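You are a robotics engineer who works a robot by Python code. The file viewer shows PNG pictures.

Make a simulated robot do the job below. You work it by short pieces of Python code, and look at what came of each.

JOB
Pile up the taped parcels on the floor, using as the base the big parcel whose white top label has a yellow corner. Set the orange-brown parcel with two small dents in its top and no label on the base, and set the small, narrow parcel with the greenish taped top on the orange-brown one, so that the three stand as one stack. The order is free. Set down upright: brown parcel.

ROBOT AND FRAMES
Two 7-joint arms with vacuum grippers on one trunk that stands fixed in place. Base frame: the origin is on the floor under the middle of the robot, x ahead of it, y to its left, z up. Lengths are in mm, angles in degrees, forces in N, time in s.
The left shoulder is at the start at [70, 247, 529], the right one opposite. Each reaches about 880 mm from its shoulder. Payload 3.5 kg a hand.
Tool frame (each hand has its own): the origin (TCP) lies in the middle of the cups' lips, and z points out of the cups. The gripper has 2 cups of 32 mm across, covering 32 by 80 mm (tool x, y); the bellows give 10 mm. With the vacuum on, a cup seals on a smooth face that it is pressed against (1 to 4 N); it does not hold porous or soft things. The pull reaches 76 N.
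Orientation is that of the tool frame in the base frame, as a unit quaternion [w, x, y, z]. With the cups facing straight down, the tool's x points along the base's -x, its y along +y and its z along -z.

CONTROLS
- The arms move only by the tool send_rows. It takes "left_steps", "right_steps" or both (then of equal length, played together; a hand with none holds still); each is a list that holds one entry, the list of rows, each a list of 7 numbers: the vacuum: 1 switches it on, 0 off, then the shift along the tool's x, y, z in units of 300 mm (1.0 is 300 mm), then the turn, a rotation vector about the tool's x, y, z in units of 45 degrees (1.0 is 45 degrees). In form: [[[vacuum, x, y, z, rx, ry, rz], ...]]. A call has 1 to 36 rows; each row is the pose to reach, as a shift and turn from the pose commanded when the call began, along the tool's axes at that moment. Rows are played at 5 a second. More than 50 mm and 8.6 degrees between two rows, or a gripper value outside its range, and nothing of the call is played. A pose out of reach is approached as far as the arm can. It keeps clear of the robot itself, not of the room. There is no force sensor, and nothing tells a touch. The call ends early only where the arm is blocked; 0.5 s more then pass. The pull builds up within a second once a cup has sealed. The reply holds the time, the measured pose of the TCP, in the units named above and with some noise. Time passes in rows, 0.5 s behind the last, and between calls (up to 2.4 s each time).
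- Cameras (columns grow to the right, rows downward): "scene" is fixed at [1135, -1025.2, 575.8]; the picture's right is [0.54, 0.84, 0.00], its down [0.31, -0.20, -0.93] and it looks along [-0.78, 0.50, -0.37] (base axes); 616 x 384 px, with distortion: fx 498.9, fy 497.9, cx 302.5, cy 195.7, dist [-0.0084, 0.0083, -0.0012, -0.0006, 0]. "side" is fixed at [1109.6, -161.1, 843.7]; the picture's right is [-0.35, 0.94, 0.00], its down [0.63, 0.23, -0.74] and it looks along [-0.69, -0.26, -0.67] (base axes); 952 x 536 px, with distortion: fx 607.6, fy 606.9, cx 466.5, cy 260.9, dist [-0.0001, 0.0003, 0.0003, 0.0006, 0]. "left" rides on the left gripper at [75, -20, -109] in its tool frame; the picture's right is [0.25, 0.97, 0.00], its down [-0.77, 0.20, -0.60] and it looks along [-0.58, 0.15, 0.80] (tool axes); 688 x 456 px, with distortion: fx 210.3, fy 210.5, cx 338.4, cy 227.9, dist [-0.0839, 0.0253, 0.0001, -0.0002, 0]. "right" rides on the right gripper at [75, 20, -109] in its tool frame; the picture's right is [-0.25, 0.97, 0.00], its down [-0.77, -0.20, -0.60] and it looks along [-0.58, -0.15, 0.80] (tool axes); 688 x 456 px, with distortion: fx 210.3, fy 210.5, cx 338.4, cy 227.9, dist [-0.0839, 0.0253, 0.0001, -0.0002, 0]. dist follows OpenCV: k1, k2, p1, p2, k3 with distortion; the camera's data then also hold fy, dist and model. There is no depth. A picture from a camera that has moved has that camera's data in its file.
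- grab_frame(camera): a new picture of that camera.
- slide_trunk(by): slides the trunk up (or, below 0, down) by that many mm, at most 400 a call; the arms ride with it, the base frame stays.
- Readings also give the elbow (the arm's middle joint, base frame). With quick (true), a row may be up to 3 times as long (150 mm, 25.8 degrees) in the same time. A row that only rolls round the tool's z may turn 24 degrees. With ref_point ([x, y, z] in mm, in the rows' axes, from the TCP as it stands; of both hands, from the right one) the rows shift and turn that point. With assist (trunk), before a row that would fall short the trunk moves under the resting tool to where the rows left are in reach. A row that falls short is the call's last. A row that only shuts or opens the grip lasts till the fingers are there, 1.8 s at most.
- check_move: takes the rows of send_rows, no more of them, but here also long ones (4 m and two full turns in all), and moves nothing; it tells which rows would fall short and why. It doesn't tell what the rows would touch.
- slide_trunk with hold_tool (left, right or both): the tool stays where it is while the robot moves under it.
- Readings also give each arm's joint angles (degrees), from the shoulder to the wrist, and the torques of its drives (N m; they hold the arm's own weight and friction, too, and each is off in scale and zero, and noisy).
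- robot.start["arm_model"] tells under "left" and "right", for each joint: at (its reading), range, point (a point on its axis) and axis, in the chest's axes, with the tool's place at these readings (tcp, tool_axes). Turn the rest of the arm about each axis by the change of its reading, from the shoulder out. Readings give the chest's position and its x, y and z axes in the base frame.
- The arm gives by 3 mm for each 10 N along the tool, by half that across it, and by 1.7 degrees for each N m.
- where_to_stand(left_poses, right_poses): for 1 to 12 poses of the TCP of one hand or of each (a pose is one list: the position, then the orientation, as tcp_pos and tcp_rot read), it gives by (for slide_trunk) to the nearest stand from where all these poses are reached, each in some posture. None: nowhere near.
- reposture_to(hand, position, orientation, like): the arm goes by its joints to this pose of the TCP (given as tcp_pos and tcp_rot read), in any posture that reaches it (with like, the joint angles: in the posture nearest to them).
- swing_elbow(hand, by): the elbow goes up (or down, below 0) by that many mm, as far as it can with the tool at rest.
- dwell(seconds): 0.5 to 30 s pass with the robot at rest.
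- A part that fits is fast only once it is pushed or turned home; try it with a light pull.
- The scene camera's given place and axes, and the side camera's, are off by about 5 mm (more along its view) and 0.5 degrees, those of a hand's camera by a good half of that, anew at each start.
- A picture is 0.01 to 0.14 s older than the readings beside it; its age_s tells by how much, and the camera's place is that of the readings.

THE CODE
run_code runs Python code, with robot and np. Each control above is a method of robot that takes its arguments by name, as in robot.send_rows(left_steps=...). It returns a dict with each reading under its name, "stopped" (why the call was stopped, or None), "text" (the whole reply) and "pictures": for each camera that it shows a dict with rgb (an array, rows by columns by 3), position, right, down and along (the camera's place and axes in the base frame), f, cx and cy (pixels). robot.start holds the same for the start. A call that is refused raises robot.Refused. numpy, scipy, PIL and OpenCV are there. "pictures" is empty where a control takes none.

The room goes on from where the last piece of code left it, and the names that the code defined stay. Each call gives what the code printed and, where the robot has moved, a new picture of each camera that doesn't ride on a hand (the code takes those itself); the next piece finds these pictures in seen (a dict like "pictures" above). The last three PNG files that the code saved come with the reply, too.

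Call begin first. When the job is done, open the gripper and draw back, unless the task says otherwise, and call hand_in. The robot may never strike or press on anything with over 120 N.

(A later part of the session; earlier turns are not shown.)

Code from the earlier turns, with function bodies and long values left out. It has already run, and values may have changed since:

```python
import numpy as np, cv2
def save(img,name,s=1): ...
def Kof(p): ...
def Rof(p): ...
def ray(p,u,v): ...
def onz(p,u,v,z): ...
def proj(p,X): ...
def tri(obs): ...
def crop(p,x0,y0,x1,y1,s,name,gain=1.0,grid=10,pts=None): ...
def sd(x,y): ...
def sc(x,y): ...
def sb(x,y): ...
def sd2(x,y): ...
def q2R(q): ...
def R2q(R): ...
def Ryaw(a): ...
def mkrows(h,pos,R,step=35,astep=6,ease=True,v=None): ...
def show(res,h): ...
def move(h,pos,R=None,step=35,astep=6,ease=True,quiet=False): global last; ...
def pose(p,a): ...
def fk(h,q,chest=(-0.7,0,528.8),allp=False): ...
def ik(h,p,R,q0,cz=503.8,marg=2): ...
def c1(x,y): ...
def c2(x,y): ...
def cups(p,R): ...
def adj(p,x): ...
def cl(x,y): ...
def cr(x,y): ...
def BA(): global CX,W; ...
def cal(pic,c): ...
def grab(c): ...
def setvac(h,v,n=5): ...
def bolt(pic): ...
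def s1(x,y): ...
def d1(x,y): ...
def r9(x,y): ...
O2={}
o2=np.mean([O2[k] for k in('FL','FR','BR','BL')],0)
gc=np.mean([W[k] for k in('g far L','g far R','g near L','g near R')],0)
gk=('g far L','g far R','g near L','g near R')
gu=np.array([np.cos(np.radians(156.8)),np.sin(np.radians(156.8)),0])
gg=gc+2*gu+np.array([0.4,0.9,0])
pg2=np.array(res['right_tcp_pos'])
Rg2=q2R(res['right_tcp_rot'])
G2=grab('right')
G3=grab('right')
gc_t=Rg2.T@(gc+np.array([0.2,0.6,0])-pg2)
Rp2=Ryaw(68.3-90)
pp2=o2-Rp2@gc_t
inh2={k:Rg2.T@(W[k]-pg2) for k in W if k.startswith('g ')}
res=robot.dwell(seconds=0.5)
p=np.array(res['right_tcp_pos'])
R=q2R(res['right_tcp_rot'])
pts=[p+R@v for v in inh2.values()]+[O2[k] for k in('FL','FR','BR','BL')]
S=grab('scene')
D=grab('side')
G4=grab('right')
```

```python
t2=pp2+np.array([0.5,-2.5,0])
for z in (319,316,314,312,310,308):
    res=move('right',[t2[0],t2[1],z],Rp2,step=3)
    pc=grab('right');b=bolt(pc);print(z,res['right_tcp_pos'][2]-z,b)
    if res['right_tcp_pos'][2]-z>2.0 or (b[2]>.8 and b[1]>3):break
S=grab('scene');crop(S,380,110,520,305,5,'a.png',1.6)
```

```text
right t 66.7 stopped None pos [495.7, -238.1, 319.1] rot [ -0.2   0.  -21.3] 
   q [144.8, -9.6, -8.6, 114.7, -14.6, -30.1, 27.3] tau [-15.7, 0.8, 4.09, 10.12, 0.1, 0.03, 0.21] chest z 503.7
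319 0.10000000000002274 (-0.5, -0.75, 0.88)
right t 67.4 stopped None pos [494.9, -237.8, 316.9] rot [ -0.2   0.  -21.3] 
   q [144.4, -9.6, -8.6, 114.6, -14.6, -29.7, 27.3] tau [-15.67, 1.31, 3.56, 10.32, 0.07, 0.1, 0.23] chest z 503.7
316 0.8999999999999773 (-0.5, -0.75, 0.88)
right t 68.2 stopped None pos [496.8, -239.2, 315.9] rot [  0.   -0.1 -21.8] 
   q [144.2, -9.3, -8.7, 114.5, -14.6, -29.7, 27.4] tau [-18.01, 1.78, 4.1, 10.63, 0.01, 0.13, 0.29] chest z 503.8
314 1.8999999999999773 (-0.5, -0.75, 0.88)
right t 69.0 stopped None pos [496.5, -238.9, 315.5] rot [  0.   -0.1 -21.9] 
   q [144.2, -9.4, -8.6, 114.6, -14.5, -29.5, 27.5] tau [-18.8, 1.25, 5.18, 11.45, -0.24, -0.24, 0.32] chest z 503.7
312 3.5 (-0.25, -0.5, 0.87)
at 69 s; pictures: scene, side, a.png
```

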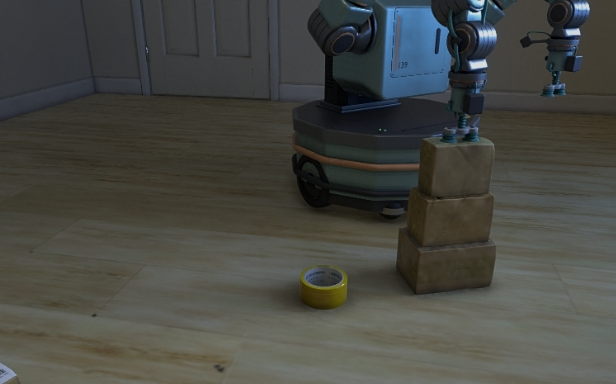

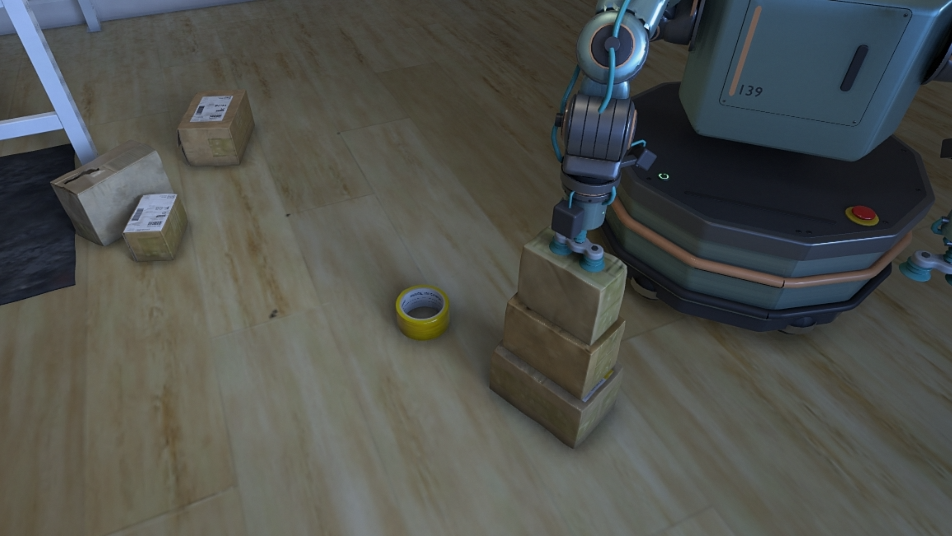

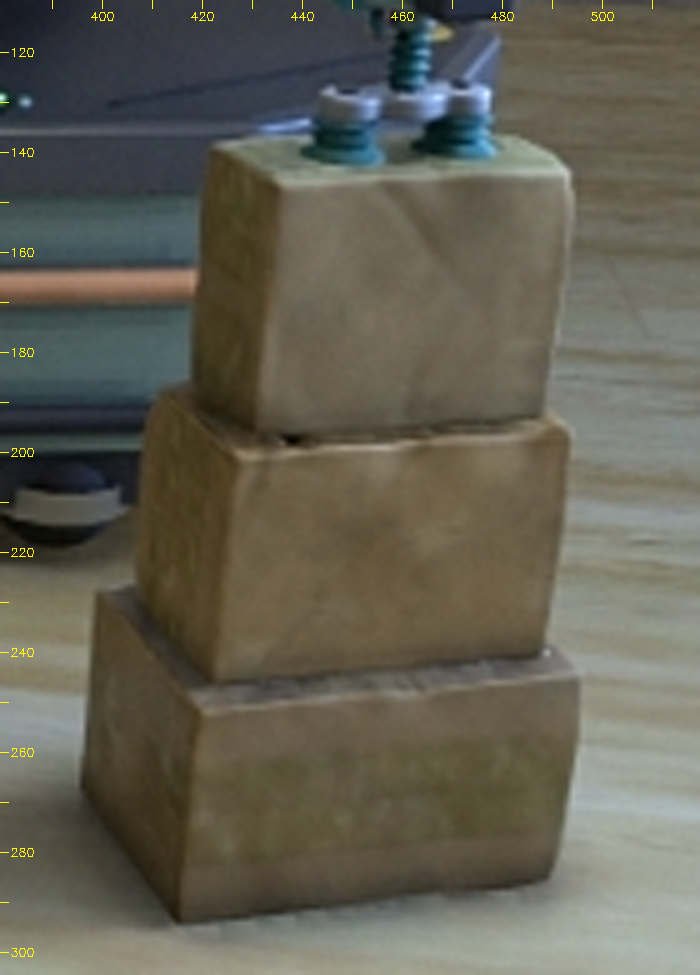

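```python
move('right',[t2[0],t2[1],314.5],Rp2,step=3)
setvac('right',0,8)
move('right',[t2[0],t2[1],335],Rp2,step=5)
move('right',[t2[0],t2[1],410],Rp2,step=20)
G5=grab('right');Sa=grab('scene')
move('right',[400,-560,430],0,step=30)
res=robot.dwell(seconds=5);show(res,'right')
S2=grab('scene');D2=grab('side')
crop(S2,380,110,520,305,5,'a.png',1.6)
crop(D2,475,205,660,455,4,'b.png',1.6)
crop(G5,220,60,420,240,5,'c.png',1.5)
print('scene diff stack',np.abs(S2['rgb'][140:295,400:495].astype(float)-Sa['rgb'][140:295,400:495]).mean())
```

```text
right t 69.6 stopped None pos [495.4, -238.2, 315.4] rot [  0.    0.  -21.9] 
   q [144.2, -9.4, -8.5, 114.5, -14.5, -29.7, 27.7] tau [-16.37, 1.01, 4.48, 10.04, -0.18, 0.01, 0.24] chest z 503.6
right t 71.8 stopped None pos [495.5, -238.2, 315.3] rot [  0.    0.  -21.9] 
   q [144.1, -9.4, -8.5, 114.5, -14.5, -29.7, 27.7] tau [16.66, 1.84, -0.58, -3.73, 0.01, 0.05, 0.18] chest z 503.7
right t 73.6 stopped None pos [495.5, -238.2, 335.7] rot [  0.    0.  -21.9] 
   q [146.9, -10.1, -9.4, 114.5, -16.1, -32.5, 28.1] tau [16.59, 1.25, -0.72, -3.79, 0.06, 0.02, 0.19] chest z 503.7
right t 75.3 stopped None pos [494.9, -238.1, 408.9] rot [  0.    0.  -21.9] 
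   q [155.7, -9.3, -9.4, 112.3, -17.0, -43.4, 28.9] tau [15.32, 2.05, -1.13, -4.08, -0.06, 0.01, 0.13] chest z 503.7
right t 79.3 stopped None pos [400.1, -558.4, 429.2] rot [ 0.2  0.1 -0.1] 
   q [154.4, 11.2, -50.4, 104.7, -19.7, -48.9, -34.9] tau [12.28, -8.82, -1.23, -5.03, 0.0, 0.14, 0.16] chest z 503.7
right t 84.3 stopped None pos [400.0, -558.4, 429.1] rot [ 0.1  0.  -0.1] 
   q [154.4, 11.2, -50.4, 104.7, -19.7, -48.9, -34.9] tau [12.59, -9.21, -0.71, -4.9, 0.02, 0.03, 0.29] chest z 503.7
scene diff stack 0.9588681380871533
at 84 s; pictures: scene, side, a.png, b.png, c.png
```

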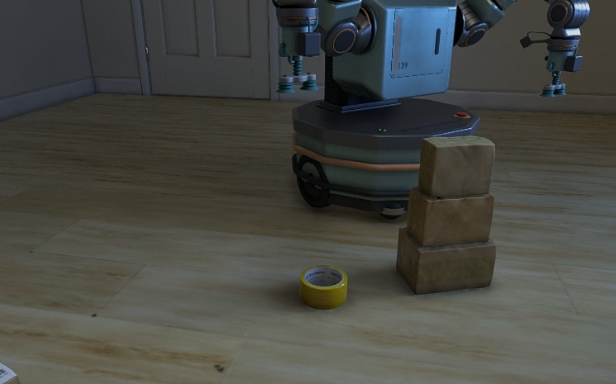

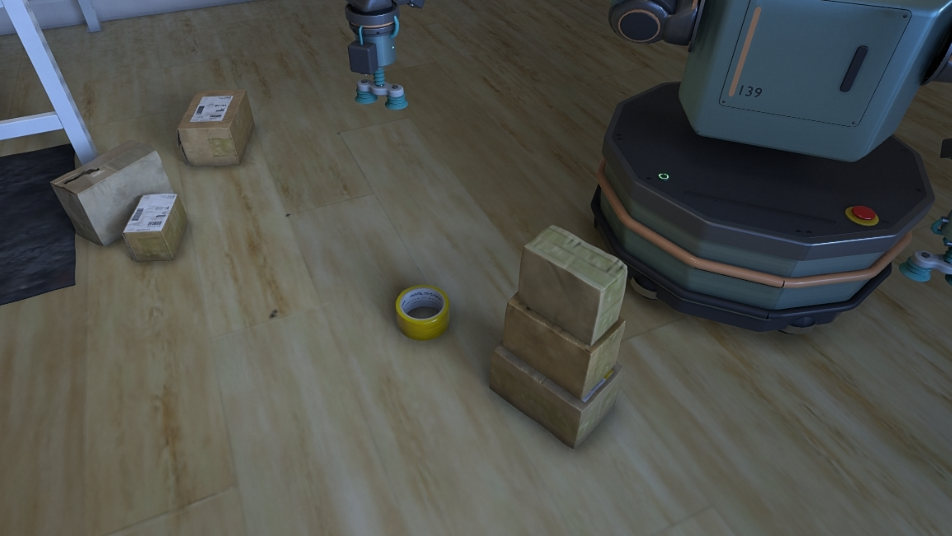

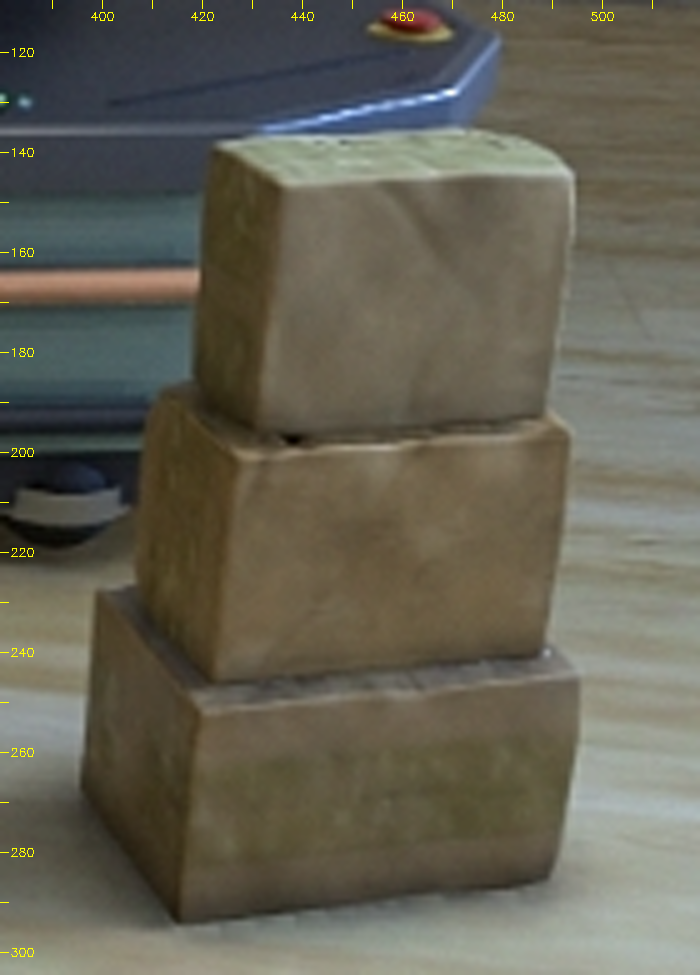

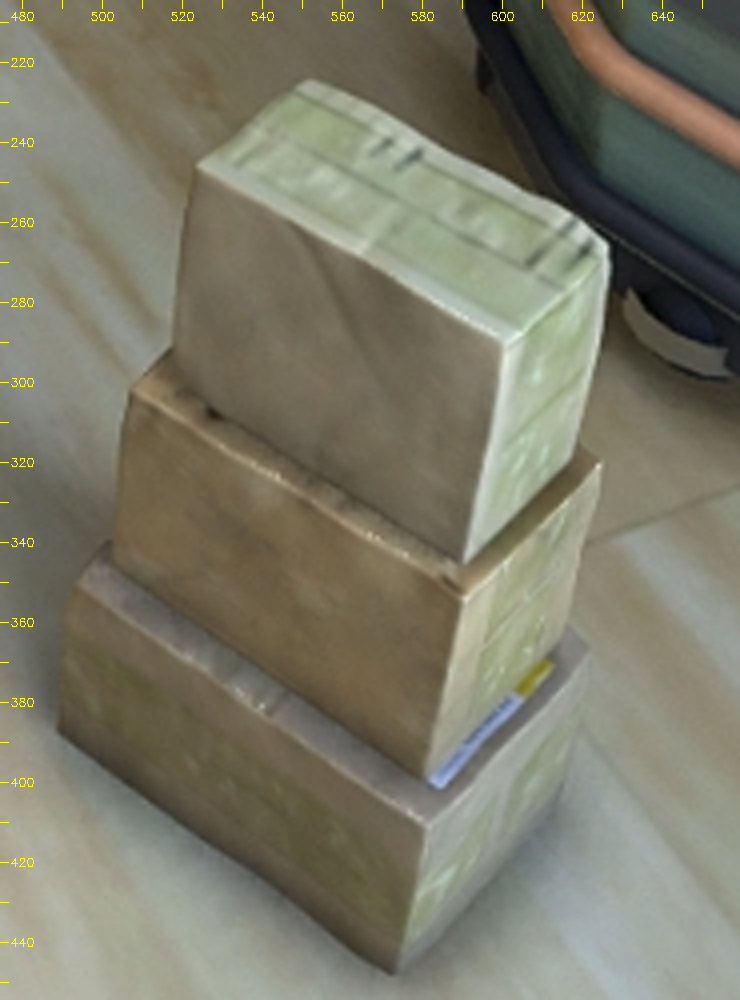

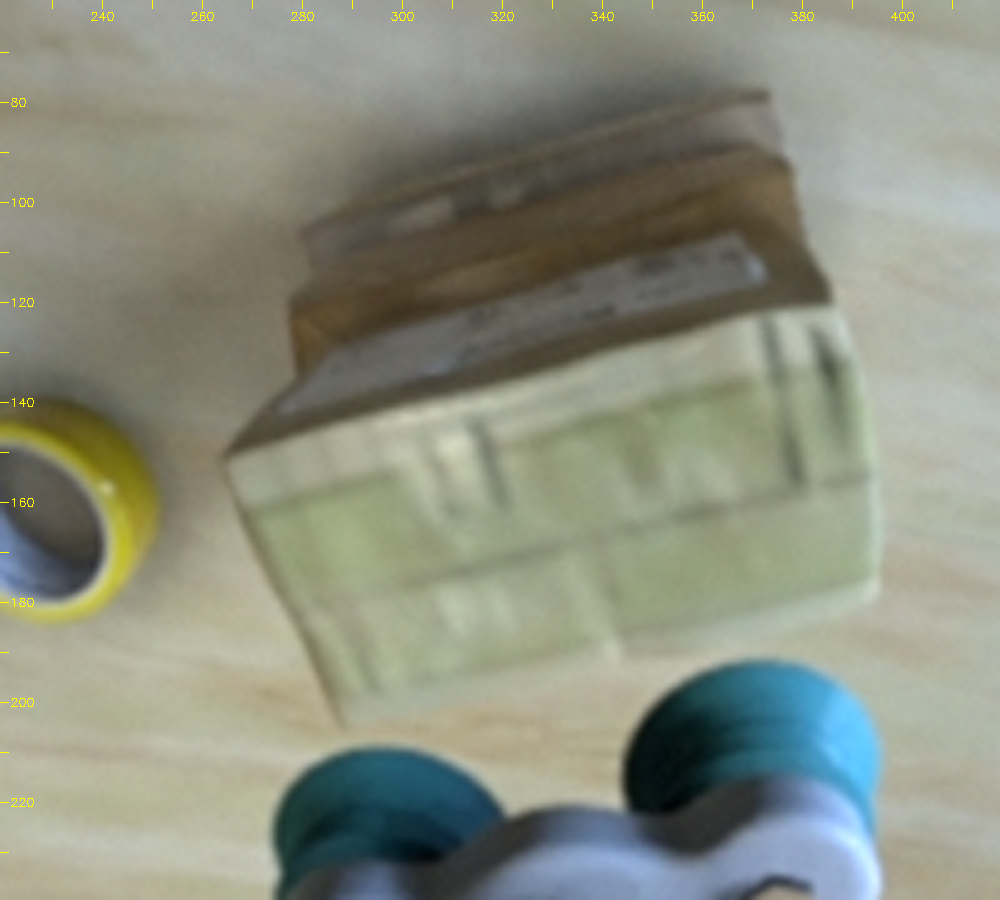

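Request:
hand_in()

```text
Handed in.
```

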